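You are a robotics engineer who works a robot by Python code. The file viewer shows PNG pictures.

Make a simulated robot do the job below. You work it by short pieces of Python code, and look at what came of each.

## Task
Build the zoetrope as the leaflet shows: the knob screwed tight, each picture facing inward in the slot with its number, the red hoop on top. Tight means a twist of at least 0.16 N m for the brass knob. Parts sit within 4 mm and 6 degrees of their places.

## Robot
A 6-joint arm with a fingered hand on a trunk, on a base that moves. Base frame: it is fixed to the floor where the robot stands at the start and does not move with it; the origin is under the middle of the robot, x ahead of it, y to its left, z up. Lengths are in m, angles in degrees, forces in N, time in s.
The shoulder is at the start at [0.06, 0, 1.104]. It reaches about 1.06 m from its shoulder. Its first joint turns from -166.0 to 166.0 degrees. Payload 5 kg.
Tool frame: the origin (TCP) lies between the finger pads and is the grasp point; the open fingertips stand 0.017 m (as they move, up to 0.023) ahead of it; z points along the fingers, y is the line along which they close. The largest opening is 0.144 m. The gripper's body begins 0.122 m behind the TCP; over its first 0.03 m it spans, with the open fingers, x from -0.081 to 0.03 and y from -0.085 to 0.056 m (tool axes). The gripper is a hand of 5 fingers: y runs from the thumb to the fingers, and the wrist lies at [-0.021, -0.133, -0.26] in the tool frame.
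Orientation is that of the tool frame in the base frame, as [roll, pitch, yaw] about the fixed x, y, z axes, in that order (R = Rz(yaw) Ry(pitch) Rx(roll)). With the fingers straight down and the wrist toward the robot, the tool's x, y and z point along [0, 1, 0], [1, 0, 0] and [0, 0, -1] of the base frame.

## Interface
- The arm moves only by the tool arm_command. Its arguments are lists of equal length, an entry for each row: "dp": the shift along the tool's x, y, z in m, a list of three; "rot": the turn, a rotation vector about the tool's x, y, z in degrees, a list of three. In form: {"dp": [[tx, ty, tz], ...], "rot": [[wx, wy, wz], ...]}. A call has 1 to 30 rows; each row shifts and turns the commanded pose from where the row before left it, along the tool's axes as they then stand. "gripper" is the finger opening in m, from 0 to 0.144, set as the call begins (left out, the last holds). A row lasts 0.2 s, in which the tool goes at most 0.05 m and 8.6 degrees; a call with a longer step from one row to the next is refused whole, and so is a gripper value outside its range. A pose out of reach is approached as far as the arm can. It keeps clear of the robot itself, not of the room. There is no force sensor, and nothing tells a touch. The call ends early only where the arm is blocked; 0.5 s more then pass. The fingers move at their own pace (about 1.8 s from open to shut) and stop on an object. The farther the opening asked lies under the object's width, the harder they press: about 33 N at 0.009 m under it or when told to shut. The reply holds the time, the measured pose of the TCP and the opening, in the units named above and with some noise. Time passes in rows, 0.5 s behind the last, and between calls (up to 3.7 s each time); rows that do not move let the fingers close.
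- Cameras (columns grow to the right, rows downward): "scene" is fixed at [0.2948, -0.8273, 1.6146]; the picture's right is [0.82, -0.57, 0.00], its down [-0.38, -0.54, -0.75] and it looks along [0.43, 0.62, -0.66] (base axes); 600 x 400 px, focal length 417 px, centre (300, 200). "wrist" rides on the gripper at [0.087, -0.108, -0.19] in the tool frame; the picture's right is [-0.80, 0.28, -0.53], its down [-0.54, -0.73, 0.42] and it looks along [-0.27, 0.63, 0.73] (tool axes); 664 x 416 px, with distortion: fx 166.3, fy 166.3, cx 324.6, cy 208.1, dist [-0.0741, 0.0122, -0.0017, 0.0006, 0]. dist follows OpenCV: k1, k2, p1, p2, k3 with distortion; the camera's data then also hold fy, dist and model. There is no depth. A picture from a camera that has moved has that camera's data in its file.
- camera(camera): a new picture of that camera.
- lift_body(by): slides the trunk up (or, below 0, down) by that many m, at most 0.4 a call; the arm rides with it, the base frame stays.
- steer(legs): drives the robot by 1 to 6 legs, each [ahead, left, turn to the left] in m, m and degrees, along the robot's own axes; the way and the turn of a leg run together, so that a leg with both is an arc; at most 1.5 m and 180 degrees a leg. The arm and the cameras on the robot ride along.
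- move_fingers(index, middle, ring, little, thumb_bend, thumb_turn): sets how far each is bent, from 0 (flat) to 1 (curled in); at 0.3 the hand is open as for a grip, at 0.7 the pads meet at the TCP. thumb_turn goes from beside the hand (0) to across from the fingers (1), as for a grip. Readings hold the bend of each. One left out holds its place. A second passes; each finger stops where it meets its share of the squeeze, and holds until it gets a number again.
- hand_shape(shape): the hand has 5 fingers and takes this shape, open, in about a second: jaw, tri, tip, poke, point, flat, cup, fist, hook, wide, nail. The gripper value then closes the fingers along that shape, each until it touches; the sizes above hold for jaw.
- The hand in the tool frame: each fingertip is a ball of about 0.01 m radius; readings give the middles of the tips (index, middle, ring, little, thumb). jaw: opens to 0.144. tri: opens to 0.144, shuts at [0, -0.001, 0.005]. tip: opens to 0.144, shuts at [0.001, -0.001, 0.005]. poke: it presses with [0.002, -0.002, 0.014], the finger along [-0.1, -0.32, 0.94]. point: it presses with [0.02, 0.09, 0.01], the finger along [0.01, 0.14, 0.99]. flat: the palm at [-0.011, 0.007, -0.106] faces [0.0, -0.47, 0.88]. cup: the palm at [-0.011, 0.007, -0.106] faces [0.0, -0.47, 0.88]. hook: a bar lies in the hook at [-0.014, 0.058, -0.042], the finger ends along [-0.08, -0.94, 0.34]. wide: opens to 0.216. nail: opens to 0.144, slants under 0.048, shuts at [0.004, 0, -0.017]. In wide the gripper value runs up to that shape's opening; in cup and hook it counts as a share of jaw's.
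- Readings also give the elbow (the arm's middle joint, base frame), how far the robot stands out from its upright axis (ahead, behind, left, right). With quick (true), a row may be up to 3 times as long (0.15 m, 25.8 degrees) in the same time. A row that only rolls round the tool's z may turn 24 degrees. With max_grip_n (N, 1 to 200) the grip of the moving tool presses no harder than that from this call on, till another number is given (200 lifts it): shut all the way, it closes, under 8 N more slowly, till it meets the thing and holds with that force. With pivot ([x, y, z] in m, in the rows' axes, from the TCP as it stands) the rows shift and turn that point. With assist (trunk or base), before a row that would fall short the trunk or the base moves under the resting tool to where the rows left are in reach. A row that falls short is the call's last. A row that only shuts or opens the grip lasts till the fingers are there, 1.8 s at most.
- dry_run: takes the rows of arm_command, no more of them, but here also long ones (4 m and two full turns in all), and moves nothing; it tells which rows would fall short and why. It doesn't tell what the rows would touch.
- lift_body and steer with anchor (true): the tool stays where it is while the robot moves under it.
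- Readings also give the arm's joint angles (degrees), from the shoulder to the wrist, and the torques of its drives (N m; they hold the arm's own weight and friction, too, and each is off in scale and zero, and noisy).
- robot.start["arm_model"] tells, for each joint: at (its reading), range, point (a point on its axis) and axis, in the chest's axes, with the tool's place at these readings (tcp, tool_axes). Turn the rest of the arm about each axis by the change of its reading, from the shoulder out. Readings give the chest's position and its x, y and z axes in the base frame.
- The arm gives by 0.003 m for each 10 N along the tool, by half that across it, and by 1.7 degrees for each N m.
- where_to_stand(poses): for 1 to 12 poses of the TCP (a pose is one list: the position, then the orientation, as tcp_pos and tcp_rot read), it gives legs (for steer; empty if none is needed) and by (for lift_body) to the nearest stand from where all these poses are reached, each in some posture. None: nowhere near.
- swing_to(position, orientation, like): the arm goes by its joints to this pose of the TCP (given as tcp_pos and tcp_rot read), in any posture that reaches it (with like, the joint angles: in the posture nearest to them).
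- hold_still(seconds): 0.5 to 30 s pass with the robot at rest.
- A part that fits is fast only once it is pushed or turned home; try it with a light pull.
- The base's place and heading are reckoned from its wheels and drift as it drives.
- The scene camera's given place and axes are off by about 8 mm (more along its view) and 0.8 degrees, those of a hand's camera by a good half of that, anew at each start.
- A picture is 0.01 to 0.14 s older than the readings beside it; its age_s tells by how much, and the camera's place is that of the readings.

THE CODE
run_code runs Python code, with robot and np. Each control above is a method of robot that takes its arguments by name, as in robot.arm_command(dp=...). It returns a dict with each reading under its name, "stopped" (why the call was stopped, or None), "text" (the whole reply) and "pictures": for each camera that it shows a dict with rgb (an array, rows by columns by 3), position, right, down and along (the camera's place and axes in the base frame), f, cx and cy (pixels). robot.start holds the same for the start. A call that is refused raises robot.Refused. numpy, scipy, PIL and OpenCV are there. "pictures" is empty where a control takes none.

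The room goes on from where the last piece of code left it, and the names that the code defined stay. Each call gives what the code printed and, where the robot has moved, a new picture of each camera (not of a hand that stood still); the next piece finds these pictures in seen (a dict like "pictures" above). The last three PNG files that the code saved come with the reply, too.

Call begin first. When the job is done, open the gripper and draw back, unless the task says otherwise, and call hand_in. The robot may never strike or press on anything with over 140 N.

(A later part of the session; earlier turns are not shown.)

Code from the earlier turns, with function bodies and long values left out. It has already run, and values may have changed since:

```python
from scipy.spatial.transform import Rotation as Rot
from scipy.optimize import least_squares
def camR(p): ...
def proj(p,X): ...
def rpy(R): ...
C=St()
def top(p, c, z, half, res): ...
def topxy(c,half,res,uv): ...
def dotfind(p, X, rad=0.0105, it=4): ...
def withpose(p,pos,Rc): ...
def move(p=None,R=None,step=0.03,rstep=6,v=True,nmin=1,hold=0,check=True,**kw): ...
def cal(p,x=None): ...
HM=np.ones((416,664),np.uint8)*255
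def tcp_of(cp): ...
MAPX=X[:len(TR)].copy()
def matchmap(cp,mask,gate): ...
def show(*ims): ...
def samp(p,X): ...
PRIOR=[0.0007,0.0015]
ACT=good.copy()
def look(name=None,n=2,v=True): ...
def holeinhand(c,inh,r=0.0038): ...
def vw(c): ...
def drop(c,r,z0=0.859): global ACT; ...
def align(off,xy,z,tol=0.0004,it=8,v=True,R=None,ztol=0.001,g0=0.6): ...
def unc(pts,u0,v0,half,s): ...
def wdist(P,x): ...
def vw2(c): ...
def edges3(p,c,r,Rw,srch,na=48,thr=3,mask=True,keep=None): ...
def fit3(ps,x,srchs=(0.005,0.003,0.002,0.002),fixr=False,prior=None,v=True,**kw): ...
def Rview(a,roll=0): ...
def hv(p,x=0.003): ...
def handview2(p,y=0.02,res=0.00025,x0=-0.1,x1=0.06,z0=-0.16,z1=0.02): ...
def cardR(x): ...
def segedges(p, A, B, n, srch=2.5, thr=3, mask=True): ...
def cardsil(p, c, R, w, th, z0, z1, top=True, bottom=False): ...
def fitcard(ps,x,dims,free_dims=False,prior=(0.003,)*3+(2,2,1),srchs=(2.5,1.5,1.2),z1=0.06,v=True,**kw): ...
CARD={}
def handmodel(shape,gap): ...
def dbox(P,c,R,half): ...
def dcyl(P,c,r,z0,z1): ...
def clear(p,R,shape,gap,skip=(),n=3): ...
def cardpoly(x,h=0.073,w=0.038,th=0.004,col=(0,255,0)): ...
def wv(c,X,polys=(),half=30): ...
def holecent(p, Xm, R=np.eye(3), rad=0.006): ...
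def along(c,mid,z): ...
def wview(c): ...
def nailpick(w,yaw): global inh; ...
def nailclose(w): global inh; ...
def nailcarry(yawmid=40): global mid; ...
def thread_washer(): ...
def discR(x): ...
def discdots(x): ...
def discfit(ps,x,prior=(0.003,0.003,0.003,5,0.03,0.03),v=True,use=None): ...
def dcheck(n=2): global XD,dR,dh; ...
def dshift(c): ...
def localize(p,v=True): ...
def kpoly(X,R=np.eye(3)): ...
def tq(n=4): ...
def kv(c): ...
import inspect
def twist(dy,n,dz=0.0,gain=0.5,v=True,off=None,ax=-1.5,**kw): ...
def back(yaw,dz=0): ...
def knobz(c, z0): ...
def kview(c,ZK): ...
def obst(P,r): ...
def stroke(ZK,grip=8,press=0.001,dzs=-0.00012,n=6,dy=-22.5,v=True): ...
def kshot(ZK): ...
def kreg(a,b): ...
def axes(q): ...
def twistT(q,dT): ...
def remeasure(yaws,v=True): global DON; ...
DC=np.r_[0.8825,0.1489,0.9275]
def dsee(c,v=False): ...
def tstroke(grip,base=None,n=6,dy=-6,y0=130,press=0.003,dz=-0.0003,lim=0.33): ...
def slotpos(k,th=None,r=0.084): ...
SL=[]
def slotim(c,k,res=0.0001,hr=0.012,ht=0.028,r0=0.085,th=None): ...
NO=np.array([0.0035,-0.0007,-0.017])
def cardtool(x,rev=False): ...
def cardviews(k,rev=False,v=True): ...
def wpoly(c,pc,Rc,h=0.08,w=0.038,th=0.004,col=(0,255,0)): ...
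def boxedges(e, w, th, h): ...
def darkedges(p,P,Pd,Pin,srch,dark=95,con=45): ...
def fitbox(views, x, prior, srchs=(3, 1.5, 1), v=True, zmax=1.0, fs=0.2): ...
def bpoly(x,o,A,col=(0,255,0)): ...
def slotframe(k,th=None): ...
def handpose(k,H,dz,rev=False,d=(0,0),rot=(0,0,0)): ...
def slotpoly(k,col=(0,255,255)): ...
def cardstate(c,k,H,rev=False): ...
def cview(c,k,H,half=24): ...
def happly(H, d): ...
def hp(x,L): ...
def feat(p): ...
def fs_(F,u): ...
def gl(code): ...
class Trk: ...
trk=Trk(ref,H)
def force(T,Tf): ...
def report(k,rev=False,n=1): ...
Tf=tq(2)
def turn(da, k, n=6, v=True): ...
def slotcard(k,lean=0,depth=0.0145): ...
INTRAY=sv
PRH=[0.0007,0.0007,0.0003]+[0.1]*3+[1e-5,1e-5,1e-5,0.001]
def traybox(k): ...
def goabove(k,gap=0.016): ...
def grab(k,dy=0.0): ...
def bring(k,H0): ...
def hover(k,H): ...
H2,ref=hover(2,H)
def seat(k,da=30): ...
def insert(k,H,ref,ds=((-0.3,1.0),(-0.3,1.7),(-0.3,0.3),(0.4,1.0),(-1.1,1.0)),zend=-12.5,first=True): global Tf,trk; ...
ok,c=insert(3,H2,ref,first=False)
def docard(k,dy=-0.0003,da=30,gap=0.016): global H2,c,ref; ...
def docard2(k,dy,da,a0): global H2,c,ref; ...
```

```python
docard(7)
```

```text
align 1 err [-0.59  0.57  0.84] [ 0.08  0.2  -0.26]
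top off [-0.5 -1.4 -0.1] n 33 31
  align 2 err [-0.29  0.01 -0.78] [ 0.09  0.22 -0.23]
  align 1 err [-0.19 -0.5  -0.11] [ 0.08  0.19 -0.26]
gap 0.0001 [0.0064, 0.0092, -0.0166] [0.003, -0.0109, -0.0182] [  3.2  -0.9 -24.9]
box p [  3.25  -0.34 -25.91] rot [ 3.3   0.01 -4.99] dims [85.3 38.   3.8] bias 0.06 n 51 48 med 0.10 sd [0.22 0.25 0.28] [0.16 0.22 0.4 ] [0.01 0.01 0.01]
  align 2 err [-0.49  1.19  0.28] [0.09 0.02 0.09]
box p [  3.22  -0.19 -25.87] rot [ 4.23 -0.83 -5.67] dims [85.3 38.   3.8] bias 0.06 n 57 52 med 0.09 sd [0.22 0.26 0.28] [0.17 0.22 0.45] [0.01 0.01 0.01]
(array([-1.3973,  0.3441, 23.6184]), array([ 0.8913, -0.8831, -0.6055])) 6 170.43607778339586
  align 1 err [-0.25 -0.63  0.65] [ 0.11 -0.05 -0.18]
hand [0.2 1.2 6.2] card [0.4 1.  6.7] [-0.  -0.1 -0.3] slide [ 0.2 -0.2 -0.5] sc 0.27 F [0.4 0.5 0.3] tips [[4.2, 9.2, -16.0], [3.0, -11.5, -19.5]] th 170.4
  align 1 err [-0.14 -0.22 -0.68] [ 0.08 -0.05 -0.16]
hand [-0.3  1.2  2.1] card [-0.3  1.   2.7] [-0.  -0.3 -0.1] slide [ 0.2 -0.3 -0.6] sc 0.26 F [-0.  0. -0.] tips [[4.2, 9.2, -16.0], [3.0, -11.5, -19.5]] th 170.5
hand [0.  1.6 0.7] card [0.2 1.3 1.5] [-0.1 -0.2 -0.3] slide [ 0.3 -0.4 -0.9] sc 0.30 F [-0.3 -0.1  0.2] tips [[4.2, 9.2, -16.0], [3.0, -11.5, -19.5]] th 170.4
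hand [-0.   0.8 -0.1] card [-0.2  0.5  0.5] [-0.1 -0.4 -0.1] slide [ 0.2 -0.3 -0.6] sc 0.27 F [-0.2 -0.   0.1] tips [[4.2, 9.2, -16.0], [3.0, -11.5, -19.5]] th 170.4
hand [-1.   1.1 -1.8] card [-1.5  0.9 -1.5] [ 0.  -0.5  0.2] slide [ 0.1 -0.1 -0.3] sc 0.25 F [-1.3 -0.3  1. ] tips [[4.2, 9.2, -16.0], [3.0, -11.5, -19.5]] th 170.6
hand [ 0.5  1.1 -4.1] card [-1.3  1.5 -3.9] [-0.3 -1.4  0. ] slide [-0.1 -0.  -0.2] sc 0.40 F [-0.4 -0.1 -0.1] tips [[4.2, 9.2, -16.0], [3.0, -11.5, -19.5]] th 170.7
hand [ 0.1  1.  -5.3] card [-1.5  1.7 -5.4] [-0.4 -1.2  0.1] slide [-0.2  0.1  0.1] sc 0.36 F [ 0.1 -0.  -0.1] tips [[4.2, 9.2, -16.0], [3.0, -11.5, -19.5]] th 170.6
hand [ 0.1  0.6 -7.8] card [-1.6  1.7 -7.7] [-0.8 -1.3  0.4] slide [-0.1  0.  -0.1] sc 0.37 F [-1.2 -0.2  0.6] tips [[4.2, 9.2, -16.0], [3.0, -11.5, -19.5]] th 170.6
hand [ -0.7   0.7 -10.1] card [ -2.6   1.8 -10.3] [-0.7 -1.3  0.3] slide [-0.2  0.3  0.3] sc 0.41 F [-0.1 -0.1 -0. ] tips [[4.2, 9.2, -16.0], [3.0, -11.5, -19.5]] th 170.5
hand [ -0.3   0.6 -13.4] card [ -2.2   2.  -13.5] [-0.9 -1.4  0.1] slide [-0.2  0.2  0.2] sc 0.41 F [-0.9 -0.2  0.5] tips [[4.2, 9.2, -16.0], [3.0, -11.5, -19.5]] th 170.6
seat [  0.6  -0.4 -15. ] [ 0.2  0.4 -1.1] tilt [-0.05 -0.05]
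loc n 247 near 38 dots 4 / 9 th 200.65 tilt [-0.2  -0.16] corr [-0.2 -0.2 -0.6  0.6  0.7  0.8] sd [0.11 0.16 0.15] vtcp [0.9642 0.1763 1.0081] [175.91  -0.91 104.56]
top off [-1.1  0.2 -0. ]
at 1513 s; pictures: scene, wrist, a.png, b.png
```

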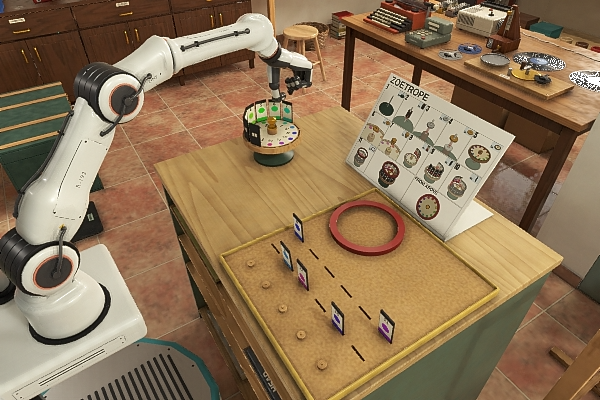

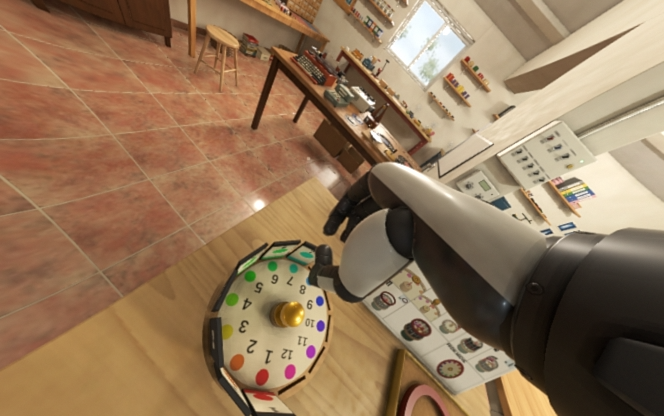

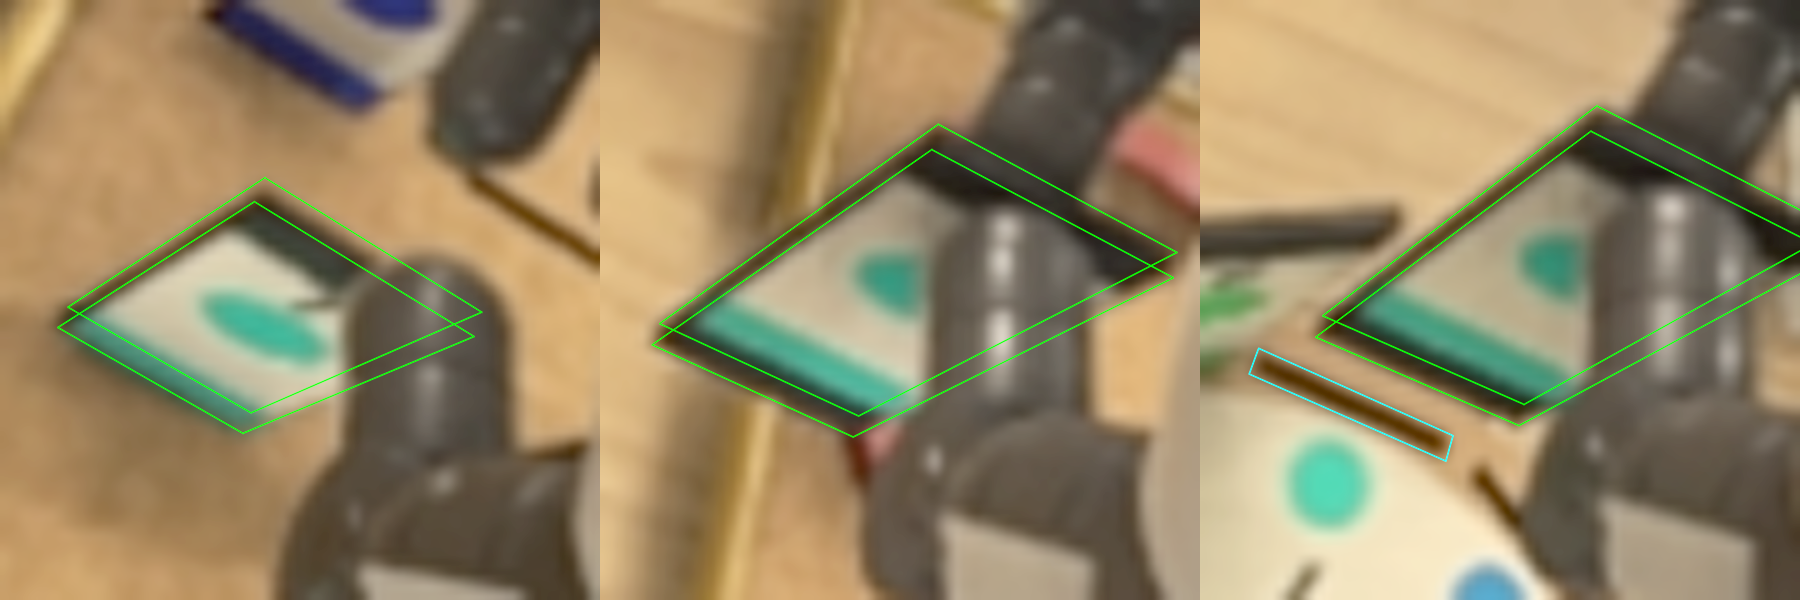

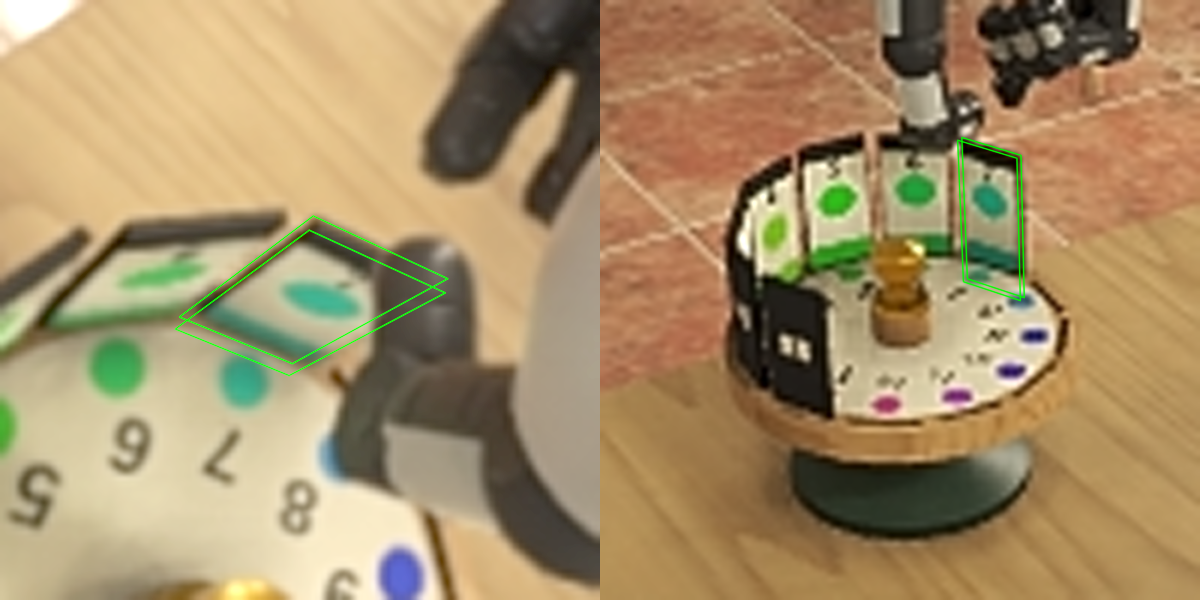

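```python
dotfind_old=dotfind
def dotfind(p,X,rad=None,it=2):
    o=X0=np.array(X,float);X=X0.copy();er=X[:2]-DC[:2];a0=np.arctan2(er[1],er[0])
    # coarse: colour centroid
    res=0.0006;half=0.0126;im=top(p,X,X[2],half,res).astype(float)+8;n=im.shape[0];yy,xx=np.mgrid[:n,:n];P=topxy(X,half,res,np.stack([xx.ravel(),yy.ravel()],1)).reshape(n,n,2)
    ch=im/im.sum(2,keepdims=True);Rr=np.linalg.norm(P-DC[:2],axis=2);rr=np.linalg.norm(P-X[:2],axis=2)
    w=np.linalg.norm(ch-[0.378,0.348,0.274],axis=2)*(Rr<0.0785)*(rr<0.012)*(im.max(2)>70);w=np.clip(w-0.5*w.max(),0,None)
    if w.sum()<1e-6: return None
    X[:2]=(P*w[...,None]).sum((0,1))/w.sum()
    a=a0+np.radians(np.linspace(50,310,27));dr=np.stack([np.cos(a),np.sin(a),0*a],1);rs=np.linspace(0.003,0.012,46)
    for k in range(it):
        v,uv=samp(p,X+dr[:,None]*rs[None,:,None]);v=v+8;ch=v/v.sum(2,keepdims=True)
        fg=np.median(v[:,:5].reshape(-1,3),0);fgc=fg/fg.sum();bgc=np.median(ch[:,-6:].reshape(-1,3),0);d=fgc-bgc
        if np.linalg.norm(d)<0.07 or fg.max()<70: return None
        # mixing ratio by least squares on the two colours, free of shading
        bg=np.median(v[:,-6:].reshape(-1,3),0);M=np.linalg.pinv(np.stack([fg,bg],1));ab=v@M.T;t=ab[...,0]/np.maximum(ab.sum(2),1e-3)
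        E=[]
        for i in range(len(a)):
            j=np.argmax(t[i]<0.5)
            if j<5 or j>38 or t[i,j+6]>0.25 or t[i,j+6]<-0.3 or v[i,j+6].max()<80 or v[i,j+6].sum()<0.62*bg.sum(): continue
            r=rs[j-1]+(rs[j]-rs[j-1])*(t[i,j-1]-0.5)/(t[i,j-1]-t[i,j]);E.append(X[:2]+dr[i,:2]*r)
        if len(E)<18: return None
        E=np.array(E);s=least_squares(lambda x:np.r_[(np.linalg.norm(E-x[:2],axis=1)-x[2])/0.0002,(x[2]-0.0075)/0.0005],np.r_[X[:2],0.0075],loss='cauchy',x_scale=0.001)
        X[:2]=s.x[:2]
    if np.median(abs(s.fun))>1.2 or not 0.0065<s.x[2]<0.0085: return None
    return proj(p,X)[0],X,s.x[2]
DON=False;cn=look(n=4);DON=True
for p,th in [(SL[0],SL[0]['th']),(SL[2],SL[2]['th']),(cn,C.th)]:
    o=[]
    for k,X in enumerate(discdots(np.r_[DC,th,0,0])):
        r_=dotfind(p,X);r0=dotfind_old(p,X);o.append((k+1,None if r_ is None else ((r_[1]-X)[:2]*1000).round(1).tolist()+[round(r_[2]*1000,1)],None if r0 is None else ((r0[1]-X)[:2]*1000).round(1).tolist()))
    print(*o,sep='\n');discfit([p],np.r_[DC,th,0,0],prior=(0.003,0.003,0.0005,5,0.005,0.005))
```

```text
loc n 252 near 37 dots 0 / 0 th 200.65 tilt [0. 0.] corr [-0.1 -0.6 -0.5  0.5  0.9  0.9] sd [0.12 0.18 0.15] vtcp [0.9644 0.1759 1.0082] [175.91  -0.92 104.57]
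(1, None, [-0.2, 0.2])
(2, None, [-0.1, 0.2])
(3, None, [-0.1, 0.3])
(4, None, [-0.1, 0.2])
(5, [-0.2, 0.0, np.float64(7.4)], [-0.1, 0.1])
(6, [-0.1, 0.1, np.float64(7.4)], [-0.0, 0.1])
(7, [0.0, -0.0, np.float64(7.4)], [0.0, -0.0])
(8, [0.0, 0.0, np.float64(7.4)], [0.1, 0.1])
(9, None, [0.2, 0.0])
(10, None, [0.1, -0.0])
(11, None, [0.1, 0.0])
(12, None, [0.1, 0.1])
disc [0.8825 0.1488 0.9274] th -9.89 tilt [ 0.02 -0.01] [5, 6, 7, 8] med 0.01
(1, [-0.1, 0.1, np.float64(7.3)], [-0.1, 0.1])
(2, [0.1, 0.2, np.float64(7.3)], [0.2, 0.2])
(3, None, [-0.7, -0.3])
(4, None, None)
(5, None, None)
(6, [-0.0, 0.1, np.float64(7.3)], [-0.0, 0.2])
(7, [-0.0, 0.1, np.float64(7.4)], [0.0, -0.0])
(8, [-0.0, -0.0, np.float64(7.4)], [0.0, 0.0])
(9, [-0.0, 0.0, np.float64(7.5)], [0.0, 0.1])
(10, [-0.1, 0.1, np.float64(7.5)], [-0.1, 0.1])
(11, [0.1, 0.0, np.float64(7.5)], [0.1, 0.1])
(12, [0.1, 0.0, np.float64(7.4)], [0.1, -0.0])
disc [0.8825 0.149  0.9275] th -9.87 tilt [ 0.07 -0.  ] [1, 7, 8, 9, 10, 11, 12] med 0.01
(1, [0.7, -0.4, np.float64(7.7)], None)
(2, [0.8, -0.4, np.float64(7.8)], [-1.5, -0.2])
(3, [1.2, -0.4, np.float64(7.7)], None)
(4, [1.3, -0.6, np.float64(7.5)], None)
(5, [1.2, -0.7, np.float64(7.5)], [1.0, -0.1])
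(6, [1.1, -0.8, np.float64(7.4)], [2.6, 1.0])
(7, None, [2.6, -0.1])
(8, None, None)
(9, None, [0.5, -0.9])
(10, None, [0.4, -0.7])
(11, [0.3, -0.6, np.float64(7.5)], [0.3, -0.5])
(12, [0.5, -0.5, np.float64(7.5)], [0.4, -0.4])
disc [0.8833 0.1482 0.9276] th 200.30 tilt [0.08 0.19] [1, 2, 3, 4, 5, 6, 11, 12] med 0.03
at 1513 s; pictures: none, as the robot has not moved
```

```python
src=inspect.getsource(dotfind).replace("rs=np.linspace(0.003,0.012,46)","rs=np.linspace(0.003,0.012,46)").replace("j>38 or t[i,j+6]>0.25 or t[i,j+6]<-0.3 or v[i,j+6].max()<80 or v[i,j+6].sum()<0.62*bg.sum()","j>34 or t[i,j+11]>0.25 or t[i,j+11]<-0.3 or v[i,j+11].max()<80 or v[i,j+11].sum()<0.62*bg.sum()")
exec(src)
for p,th in [(SL[0],SL[0]['th']),(cn,C.th)]: discfit([p],np.r_[DC,th,0,0],prior=(0.003,0.003,0.0005,5,0.005,0.005))
def localize(p,v=True):
    c0=cal(p);R0_=camR(c0)
    kp,ids=matchmap(c0,HM,2.5);keep=ACT[ids];kp,ids=kp[keep],ids[keep];XX=MAPX[ids]
    def cc(x): return withpose(p,c0['position']+x[:3],Rot.from_rotvec(x[3:6]).as_matrix()@R0_)
    ob=[]
    if DON and np.linalg.norm(c0['position']-DC)<0.42 and np.linalg.norm((c0['position']-DC)[:2])<0.22:
        for k,X in enumerate(discdots(np.r_[DC,C.th,0,0])):
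            u=proj(c0,X)[0]
            if not(12<u[0]<652 and 12<u[1]<404): continue
            o=dotfind(c0,X)
            if o and np.linalg.norm(o[1]-X)<0.008: ob.append((k,o[0]))
        if len(ob)<3: ob=[]
    ks=[k for k,u in ob];du=np.array([u for k,u in ob]).reshape(-1,2)
    w=np.ones(len(ids));wd=np.ones(len(ks));x=np.zeros(11)
    def dres(x): return proj(cc(x),discdots(np.r_[DC+np.r_[x[9:],0],C.th+x[6]*100,x[7],x[8]])[ks])-du if ks else np.zeros((0,2))
    for k in range(4):
        s=least_squares(lambda x:np.r_[((proj(cc(x),XX)-kp)*w[:,None]/0.3).ravel(),(dres(x)*wd[:,None]/0.12).ravel(),x[:3]/PRIOR[0],x[3:6]/PRIOR[1],x[6]/0.1,x[7:9]/0.004,x[9:]/0.0004],x,x_scale=0.001);x=s.x
        ee=np.linalg.norm(proj(cc(x),XX)-kp,axis=1);w=1/(1+(ee/0.5)**2);ed=np.linalg.norm(dres(x),axis=1);wd=1/(1+(ed/0.35)**2)
    c=cc(x);c['vp'],c['vR']=tcp_of(c);sd=np.sqrt(np.diag(np.linalg.inv(s.jac.T@s.jac)))
    near=np.linalg.norm(XX-c['position'],axis=1)<0.6
    c['nin']=((ee<0.6)&near).sum();c['nd']=int((ed<0.4).sum())
    if c['nd']>=3: C.th+=x[6]*100;C.dt=x[7:9]
    if c['nd']>=4: DC[:2]+=x[9:]
    c['th']=C.th;c['DC']=DC.copy()
    if v: print('loc n',(ee<0.6).sum(),'near',c['nin'],'dots',c['nd'],'/',len(ks),'th %.2f'%C.th,'DC',DC[:2],'tilt',np.degrees(x[7:9]).round(2),'vtcp',c['vp'],rpy(c['vR']).round(2))
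    return c
DC[:2]=[0.8833,0.1482];C.th=200.3
c=look(n=2);c=look(n=1)
c,d,a0=goabove(8);show(a0)
```

```text
disc [0.8825 0.1489 0.9273] th -9.78 tilt [ 0.21 -0.04] [1, 2, 3, 4, 5, 6, 7, 8, 9, 10, 11, 12] med 0.02
disc [0.8833 0.1482 0.9276] th 200.30 tilt [0.09 0.26] [1, 2, 3, 4, 5, 6, 7, 8, 9, 10, 11, 12] med 0.03
loc n 242 near 36 dots 11 / 12 th 200.31 DC [0.8833 0.1483] tilt [0.08 0.16] vtcp [0.9644 0.176  1.0081] [175.91  -0.92 104.57]
loc n 256 near 37 dots 11 / 12 th 200.32 DC [0.8832 0.1483] tilt [0.08 0.16] vtcp [0.9643 0.176  1.0081] [175.91  -0.92 104.57]
  align 2 err [-0.6   0.3   0.91] [ 0.17  0.19 -0.04]
top off [ 0.1 -0.2 -0. ] n 35 32
at 1520 s; pictures: scene, wrist, a.png
```

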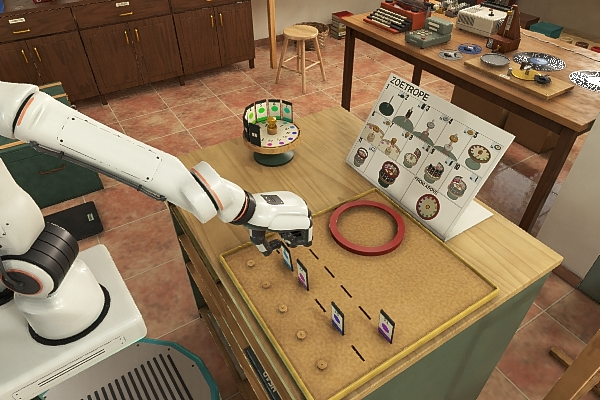

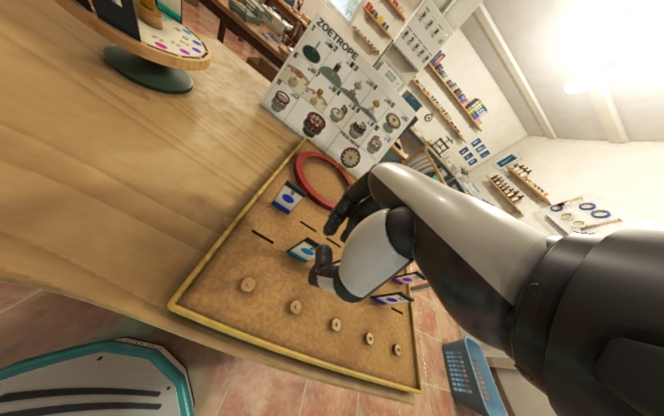

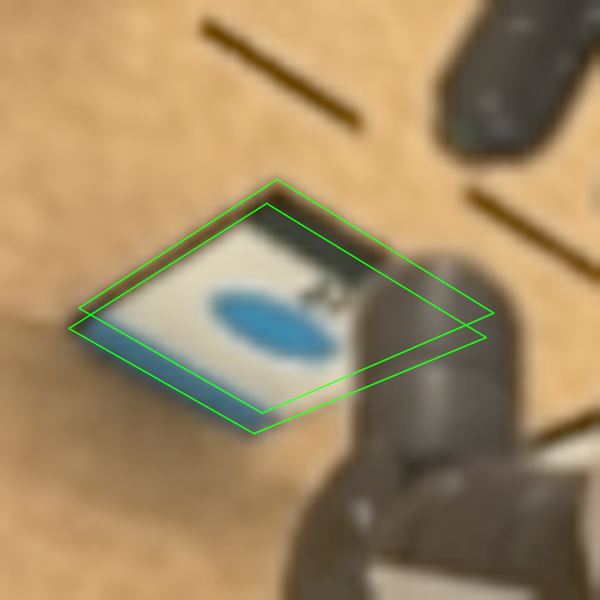

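```python
def grab(k,dy=0.0):
    x=CARD[k];R=cardR(x);G=x[:3]+R@[0,dy,0.008]
    A=G-R[:,2]*0.023;align(NO,A[:2],A[2],R=R,v=False,tol=0.0006,it=4)
    move(C.p+R[:,2]*0.023,step=0.006,v=False,hold=1)
    c=align(NO,G[:2],G[2],R=R,v=False,tol=0.0006,it=4);a=wv(c,x[:3]-[0,0,0.02],cardpoly(x),half=30)
    move(gripper=0.0,max_grip_n=8,hold=4,v=False);c=look(n=1,v=False)
    pc0=c['vR'].T@(x[:3]-c['vp'])
    if x[4]<-5:
        Rr=Rot.from_rotvec(R[:,0]*np.radians(-1.5-x[4])).as_matrix();F=x[:3]+R[:,2]*0.078
        move(F+Rr@(C.p-F),Rr@C.R,v=False,rstep=1.5,check=False);R=Rr@R;print('now',rpy(R))
    T=np.array(C.last['joint torques'])
    for i in range(2): move(C.p-R[:,2]*0.01,v=False,step=0.004);print('lift F',force(C.last['joint torques'],T).round(1))
    INTRAY.discard(k);drop(CARD[k],0.03)
    move(C.p+[0,0,0.13],v=False)
    print('gap',C.last['finger_gap'],C.last['fingertips'][0],C.last['fingertips'][4],(pc0*1000).round(1))
    H0=np.r_[0.0037,0.0002,pc0[2]-0.0011,np.radians([3.6,0,-4.8]),0.0853,0.038,0.0038,0.06]
    return H0,a
docard2(8,0.0002,30,a0)
```

```text
align 4 err [ 0.54 -0.24  0.66] [ 0.17  0.19 -0.04]
  align 1 err [-0.38 -0.03  0.89] [ 0.12  0.16 -0.06]
now [178.5     -0.0527  85.4482]
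lift F [-0.5  0.  -0.4]
lift F [ 1.2 -0.8 -0.5]
gap 0.0 [0.0068, 0.0087, -0.0162] [0.003, -0.0124, -0.0199] [  3.4  -1.4 -25.7]
box p [  3.44  -0.21 -26.73] rot [ 4.43  0.   -5.5 ] dims [85.3 38.   3.8] bias 0.06 n 50 42 med 0.12 sd [0.26 0.31 0.28] [0.21 0.25 0.47] [0.01 0.01 0.01]
  align 2 err [ 0.58 -0.44 -0.18] [-0.06  0.1   0.08]
box p [  3.49  -0.22 -26.65] rot [ 4.15  0.25 -5.94] dims [85.3 38.   3.8] bias 0.06 n 53 49 med 0.10 sd [0.22 0.25 0.28] [0.16 0.23 0.39] [0.01 0.01 0.01]
(array([ 1.149 ,  1.6369, 22.8049]), array([-0.3406,  0.2691, -0.39  ])) 12 200.32535114151486
  align 2 err [ 0.22  0.08 -1.77] [-0.18  0.37 -0.38]
hand [-0.4  0.8  8.8] card [-0.3  0.7  9.2] [-0.4  0.1 -0.2] slide [ 0.2 -0.2 -0.4] sc 0.27 F [-0.  -0.1  0.3] tips [[6.8, 8.7, -16.2], [4.2, -13.3, -18.9]] th 200.3
  align 8 err [ 0.15  0.05 -0.16] [-0.2   0.38 -0.38]
hand [-0.7  1.3  1.7] card [-0.7  1.2  2.1] [-0.5  0.1 -0.2] slide [ 0.2 -0.2 -0.4] sc 0.32 F [-0.1  0.2 -0.1] tips [[6.8, 8.7, -16.2], [4.2, -13.3, -18.9]] th 200.3
hand [-0.1  0.8  0.3] card [-0.1  0.7  0.7] [-0.5  0.1 -0.2] slide [ 0.2 -0.2 -0.5] sc 0.36 F [ 0.4 -0.   0. ] tips [[6.8, 8.7, -16.2], [4.2, -13.3, -18.9]] th 200.3
hand [ 0.6  0.3 -1.3] card [ 0.6  0.2 -0.6] [-0.5  0.1 -0.3] slide [ 0.2 -0.3 -0.7] sc 0.39 F [ 0.2 -0.2  0.2] tips [[6.8, 8.7, -16.2], [4.2, -13.3, -18.9]] th 200.3
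hand [-2.5  1.3 -3.5] card [ 0.7  1.1 -2.4] [-0.6  2.8 -0.6] slide [ 0.  -0.4 -1. ] sc 0.39 F [ 0.1  0.4 -0.4] tips [[6.1, 8.0, -16.6], [3.8, -11.0, -18.9]] th 201.7
hand [-4.4  1.1 -4.5] card [ 0.9  1.6 -3.4] [-0.7  4.7  0.4] slide [-0.3  0.  -0.9] sc 0.46 F [ 0.3  0.4 -0.5] tips [[6.1, 8.0, -16.6], [3.8, -11.0, -18.9]] th 202.5
hand [-4.3  1.2 -6. ] card [ 1.1  1.5 -4.2] [-0.9  4.6  0.6] slide [-0.2 -0.2 -1.6] sc 0.50 F [ 0.1  0.8 -1.9] tips [[6.1, 8.0, -16.6], [3.8, -11.0, -18.9]] th 203.0
hand [-4.3  0.8 -7.2] card [ 1.2  1.4 -4.6] [-1.1  4.8  0.3] slide [-0.3 -0.1 -2.3] sc 0.50 F [ 0.   1.  -3.7] tips [[6.1, 8.0, -16.6], [3.8, -11.0, -18.9]] th 203.3
BLOCKED
at 1550 s; pictures: scene, wrist, a.png, b.png
```

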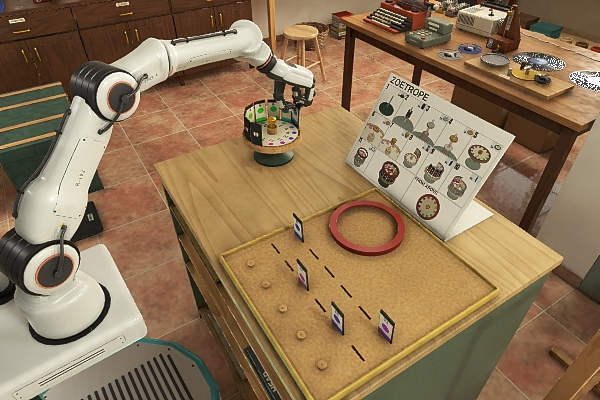

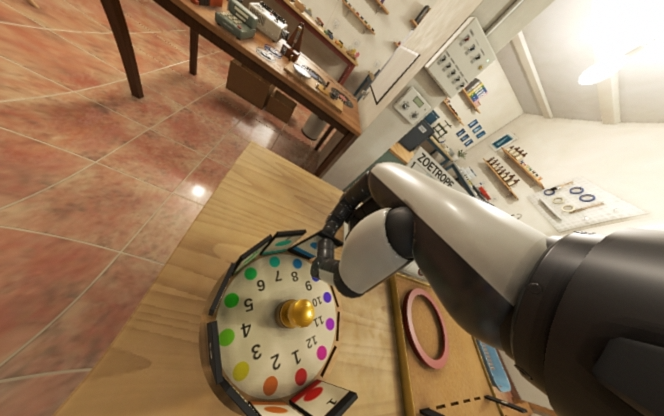

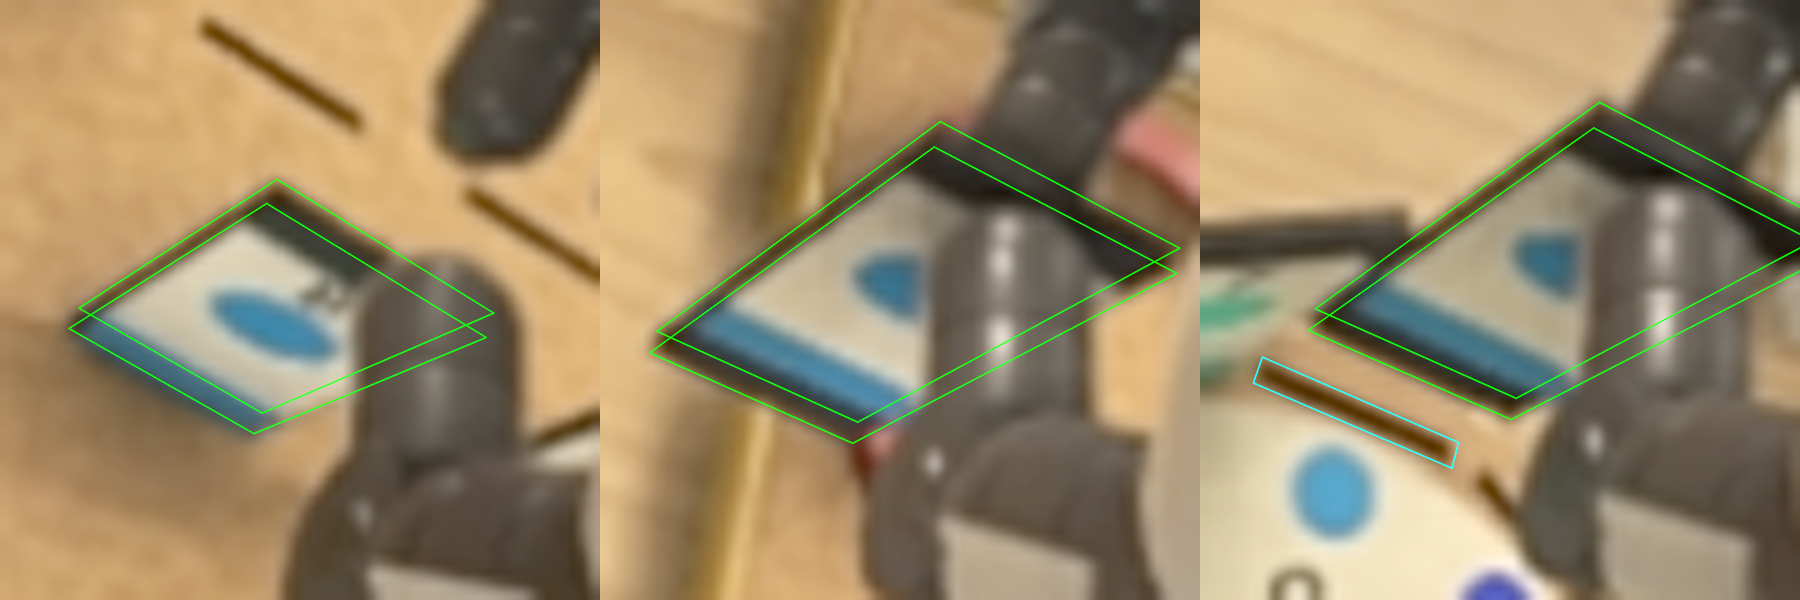

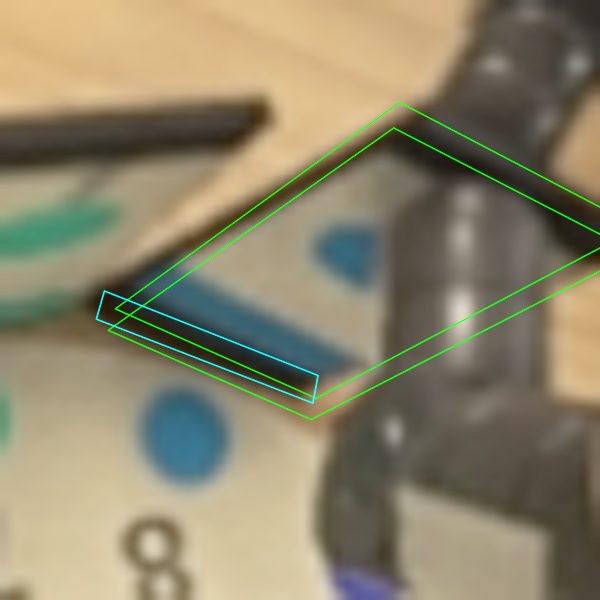

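```python
def rehover(k):
    global H2,ref
    Hn=happly(trk.H,trk.d)
    move(C.p+[0,0,0.012],v=False,step=0.003);move(C.p+[0,0,0.018],v=False,step=0.01,hold=1)
    c=look(n=3,v=False);Hn=fitbox([(c,c['vp'],c['vR'])],Hn,PRH,srchs=(4,2,1.2,1))
    H2,ref=hover(k,Hn);return cview(ref,k,H2,30)
a=rehover(8);show(a)
```

```text
box p [  2.74  -0.95 -28.72] rot [ 2.64  3.85 -6.06] dims [85.3 38.   3.8] bias 0.06 n 55 48 med 0.12 sd [0.27 0.26 0.28] [0.18 0.28 0.43] [0.01 0.01 0.01]
box p [  3.14  -0.6  -28.63] rot [ 3.73  2.93 -5.8 ] dims [85.3 38.   3.8] bias 0.06 n 60 49 med 0.13 sd [0.25 0.28 0.28] [0.2  0.24 0.41] [0.01 0.01 0.01]
(array([-5.3119, -4.2078, 23.2131]), array([ 0.9817, -1.0368,  0.2322])) 12 202.2017175084002
at 1553 s; pictures: scene, wrist, a.png
```

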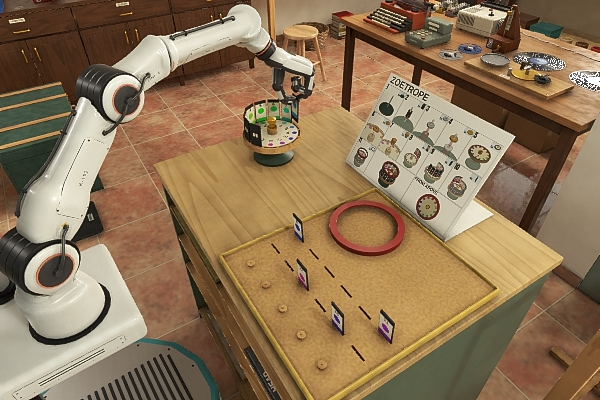

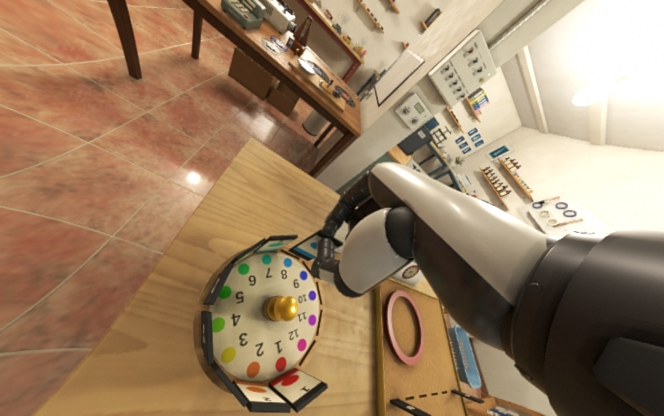

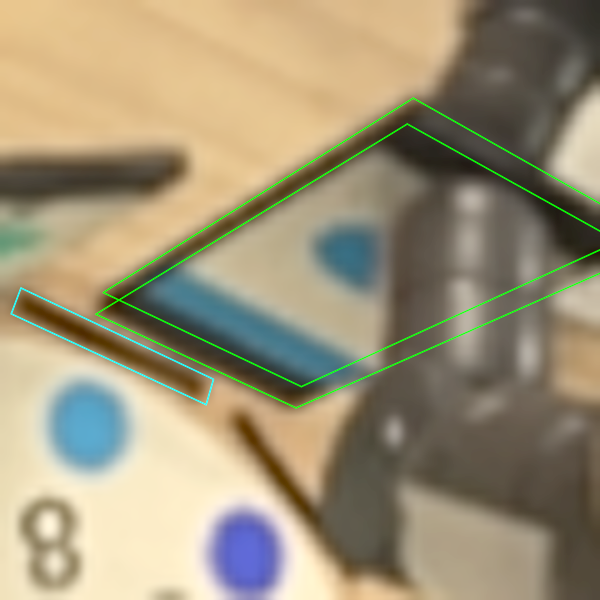

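```python
def hover(k,H,z=0.026):
    p,R,B=handpose(k,H,z);S=slotframe(k)[0]
    c=look(n=1,v=False);P=c['vp']+R@C.R.T@c['vR']@B
    move(C.p+np.r_[S[:2],S[2]+z]-P,R,v=False,step=0.015,hold=1)
    ref=look(n=4,v=False);H2=fitbox([(ref,ref['vp'],ref['vR'])],H,PRH)
    print(cardstate(ref,k,H2),ref['nd'],ref['th'])
    return H2,ref
def insert(k,H,ref,ds=((-0.7,1.0),(-0.7,1.7),(-0.7,0.3),(-0.1,1.0),(-1.3,1.0)),zend=-12.5,first=True):
    global trk,Tf
    if first: trk=Trk(ref,H)
    for n,d in enumerate(ds):
        d=np.array(d);p,R,B=handpose(k,H,0.003);S,Rs=slotframe(k)
        tg=S+Rs@[d[0],d[1],0]/1000
        if first and n==0: c=align(B,tg[:2],S[2]+0.007,R=R,v=False,tol=0.001,ztol=0.002,it=3)
        else: move(C.p+[0,0,0.006],v=False,step=0.003)
        c,e0,e=report(k,n=2);dd=d-np.clip(e[:2]-e0[:2],-2.5,2.5);S,Rs=slotframe(k);tg=S+Rs@[dd[0],dd[1],0]/1000
        c=align(B,tg[:2],S[2]+0.0015,R=R,v=False,tol=0.0004,ztol=0.0008,it=10);Tf=tq(2)
        c,e0,e=report(k);roll0=trk.d[4];bad=False
        for i in range(20):
            Rs=slotframe(k)[1];st=0.0013 if e0[2]>-4.5 else 0.0025;er=(e[:2]-d) if e0[2]>-4.5 else e0[:2]-[-0.3,0.3]
            if -1.2<e0[2]<2.2 and np.abs(er).max()>0.75: st=0.0003
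            move(C.p+[0,0,-st]-0.45*Rs@np.r_[np.clip(er,-2,2),0]/1000,v=False);c,e0,e=report(k)
            bad=np.abs(e[:2]).max()>4 or (abs(trk.d[4]-roll0)>np.radians(2.2) and e0[2]>-6)
            if e[2]-e0[2]>2.2 or force(C.last['joint torques'],Tf)[2]<-2.8 or bad: print('BLOCKED');break
            if e0[2]<zend+1.2: return True,c
        if e0[2]<-6 or bad: break
    return False,c
H2,ref=hover(8,H2);a=cview(ref,8,H2,30)
ok,c=insert(8,H2,ref)
if ok: show(a,np.hstack(seat(8,da=20.-(C.th-210))))
else: show(a,cview(c,8,H2,30))
```

```text
box p [  2.78  -1.19 -28.48] rot [ 2.89  1.34 -4.81] dims [85.3 38.   3.8] bias 0.06 n 55 44 med 0.12 sd [0.25 0.27 0.28] [0.18 0.25 0.42] [0.01 0.01 0.01]
(array([-0.2174,  0.915 , 24.9506]), array([-1.076 , -1.749 ,  0.7434])) 12 202.20484367618727
  align 2 err [0.44 0.21 0.08] [-0.06 -0.15 -0.12]
hand [-0.8  0.7  7. ] card [-1.   0.7  7.2] [ 0.1 -0.1  0.1] slide [-0.  -0.1 -0.2] sc 0.33 F [0.  0.4 0.4] tips [[5.2, 6.2, -14.9], [4.2, -9.5, -18.3]] th 202.2
  align 3 err [-0.24  0.18 -0.35] [-0.04 -0.1  -0.11]
hand [-0.7  1.2  1.8] card [-4.6  0.2  1.9] [ 0.8 -2.3 -0.9] slide [-1.  -0.1 -0. ] sc 0.44 F [-0.1 -0.1 -0. ] tips [[5.2, 6.2, -14.9], [2.2, -10.0, -18.5]] th 202.2
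hand [0.  1.5 1.6] card [-4.   0.6  1.6] [ 0.8 -2.3 -0.9] slide [-1.1  0.   0.2] sc 0.44 F [-0.5  0.  -0.4] tips [[5.2, 6.2, -14.9], [2.2, -10.0, -18.5]] th 202.2
BLOCKED
at 1558 s; pictures: scene, wrist, a.png, b.png
```

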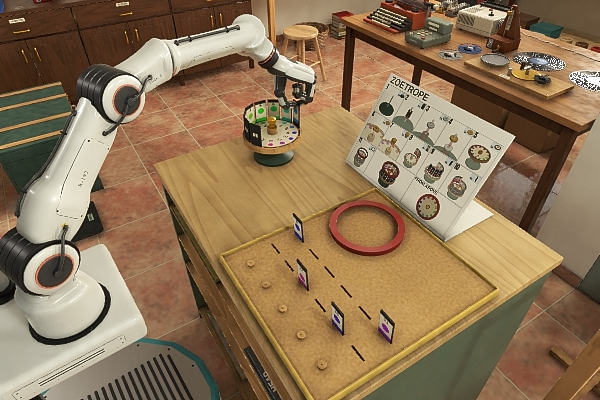

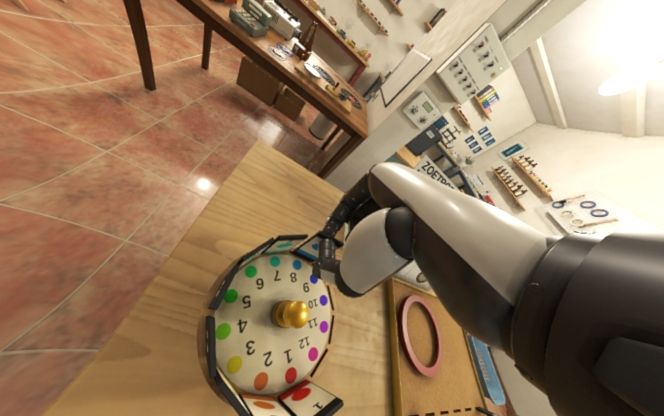

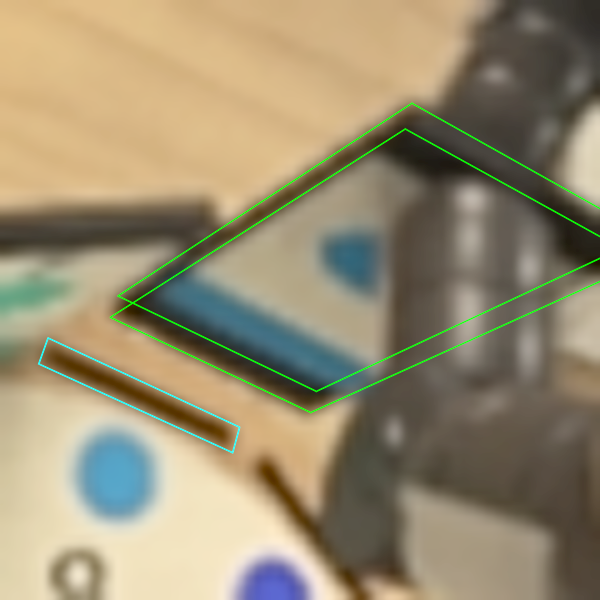

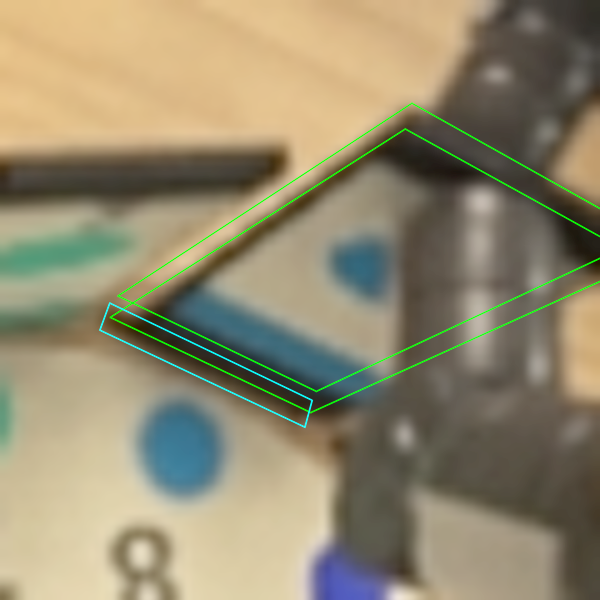

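```python
Hn=happly(trk.H,trk.d)
move(C.p+[0,0,0.024],v=False,step=0.01,hold=1);robot.hold_still(seconds=2)
c=look(n=3,v=False);Hn=fitbox([(c,c['vp'],c['vR'])],Hn,PRH,srchs=(4,2,1.2,1))
H2,ref=hover(8,Hn);a=cview(ref,8,H2,30)
ok,c=insert(8,H2,ref)
if ok: show(a,np.hstack(seat(8,da=20.-(C.th-210))))
else: show(a,cview(c,8,H2,30))
```

```text
box p [  2.55  -1.29 -28.19] rot [ 2.59 -1.36 -5.5 ] dims [85.3 38.   3.8] bias 0.06 n 57 48 med 0.11 sd [0.25 0.27 0.28] [0.17 0.25 0.54] [0.01 0.01 0.01]
box p [  2.59  -1.58 -28.07] rot [ 2.47 -1.01 -5.63] dims [85.3 38.   3.8] bias 0.06 n 59 50 med 0.10 sd [0.25 0.28 0.28] [0.18 0.24 0.45] [0.01 0.01 0.01]
(array([-0.2828, -0.0697, 25.4778]), array([-0.572 ,  0.3004, -0.051 ])) 12 202.23072366361936
  align 2 err [-0.13  0.42 -0.16] [ 0.07 -0.18 -0.05]
hand [-1.2  1.1  7.2] card [-1.3  0.8  7.6] [ 0.2 -0.3  0.1] slide [ 0.1 -0.3 -0.5] sc 0.19 F [ 0.1  0.  -1. ] tips [[5.1, 6.5, -15.2], [3.2, -9.4, -17.8]] th 202.2
  align 2 err [-0.15  0.03  0.56] [ 0.06 -0.19 -0.03]
hand [-0.5  1.4  0.7] card [-0.7  1.2  0.9] [ 0.2 -0.2  0.1] slide [ 0.  -0.2 -0.1] sc 0.25 F [ 0.1  0.1 -0.2] tips [[5.1, 6.5, -15.2], [3.2, -9.4, -17.8]] th 202.2
hand [-0.8  0.4  0.2] card [-0.5  0.6 -0.4] [ 0.2 -0.4  1.1] slide [0.6 0.2 0.6] sc 0.27 F [ 0.1 -0.3 -0. ] tips [[5.1, 6.5, -15.2], [3.9, -9.9, -18.4]] th 202.2
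hand [-0.6  0.8 -0.6] card [0.3 3.1 0.2] [-1.9 -0.7  6.8] slide [ 1.5 -0.2 -0.8] sc 0.51 F [-0.5 -0.4 -0.8] tips [[5.1, 6.5, -15.2], [3.9, -9.9, -18.4]] th 202.3
hand [-0.8  0.9 -1.2] card [ 0.1  3.2 -0.6] [-1.7 -0.7  6.6] slide [ 1.4 -0.1 -0.6] sc 0.46 F [ 0.7 -0.1 -2.3] tips [[5.1, 6.5, -15.2], [3.9, -9.9, -18.4]] th 202.0
hand [-0.9  0.1 -1.5] card [-0.1  3.2 -1. ] [-2.5 -0.6  6.3] slide [ 1.3 -0.  -0.4] sc 0.43 F [ 0.  -0.2 -2.8] tips [[5.1, 6.5, -15.2], [3.9, -9.9, -18.4]] th 201.8
BLOCKED
hand [-0.2 -0.3  3.5] card [0.7 1.5 3.5] [-1.4 -0.4  2.8] slide [ 1.2 -0.1  0. ] sc 0.40 F [-0.7 -0.2  0.2] tips [[5.1, 6.5, -15.2], [3.9, -9.9, -18.4]] th 200.9
  align 3 err [ 0.05 -0.19 -0.04] [-0.27  0.02  0.  ]
hand [-1.8  0.2  1.5] card [-1.3  2.1  1.3] [-1.5 -0.3  3.5] slide [ 1.1 -0.1  0.1] sc 0.33 F [-0.1 -0.1  0.3] tips [[5.1, 6.5, -15.2], [3.9, -9.9, -18.4]] th 200.9
hand [-0.9 -0.2  1.1] card [-0.3  1.7  0.9] [-1.5 -0.2  3.4] slide [ 1.1 -0.   0.3] sc 0.37 F [-0.1 -0.1  0.5] tips [[5.1, 6.5, -15.2], [3.9, -9.9, -18.4]] th 200.9
hand [-2.2 -0.6 -1.1] card [-0.9  1.6 -1.2] [-1.8  0.4  4. ] slide [ 1.1 -0.1  0.1] sc 0.31 F [ 0.3  0.3 -0.9] tips [[5.1, 6.5, -15.2], [3.9, -9.9, -18.4]] th 201.2
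hand [-2.8 -0.6 -1.8] card [-1.2  1.7 -2. ] [-1.9  0.7  3.8] slide [ 1.  -0.   0.1] sc 0.31 F [ 0.6  0.2 -3.3] tips [[5.3, 6.1, -17.1], [3.9, -9.9, -18.4]] th 201.8
BLOCKED
hand [-2.4 -0.3  3.2] card [-1.4  1.2  2.9] [-1.2  0.   3.2] slide [ 1.1 -0.   0.3] sc 0.24 F [0.2 0.3 0.3] tips [[4.7, 7.0, -15.6], [3.9, -9.9, -18.4]] th 201.9
  align 2 err [-0.11 -0.18  0.52] [-0.29  0.02 -0.01]
hand [-1.6 -1.2  1. ] card [-0.9  0.2  0.6] [-1.  -0.   3.4] slide [1.1 0.  0.4] sc 0.29 F [-0.2  0.   0.3] tips [[4.7, 7.0, -15.6], [3.9, -9.9, -18.4]] th 201.9
hand [-1.6 -1.2  1. ] card [-0.9  0.3  0.6] [-1.1 -0.1  3.3] slide [1.1 0.  0.4] sc 0.27 F [-0.1 -0.1  0.1] tips [[4.7, 7.0, -15.6], [3.9, -9.9, -18.4]] th 201.9
hand [-0.6 -1.6 -0.2] card [-0.8  0.2 -0.5] [-1.5 -0.9  2.9] slide [ 1.2 -0.1  0.3] sc 0.32 F [ 0.3  0.1 -0.3] tips [[4.7, 7.0, -15.6], [3.9, -9.9, -18.4]] th 201.1
hand [ 1.2 -2.4 -1.8] card [-0.6 -0.3 -1.9] [-1.9 -2.3  1.5] slide [ 1.4 -0.3  0.2] sc 0.40 F [ 0.6  0.  -2.5] tips [[5.1, 7.0, -15.6], [3.9, -9.9, -18.4]] th 200.1
BLOCKED
at 1579 s; pictures: scene, wrist, a.png, b.png
```

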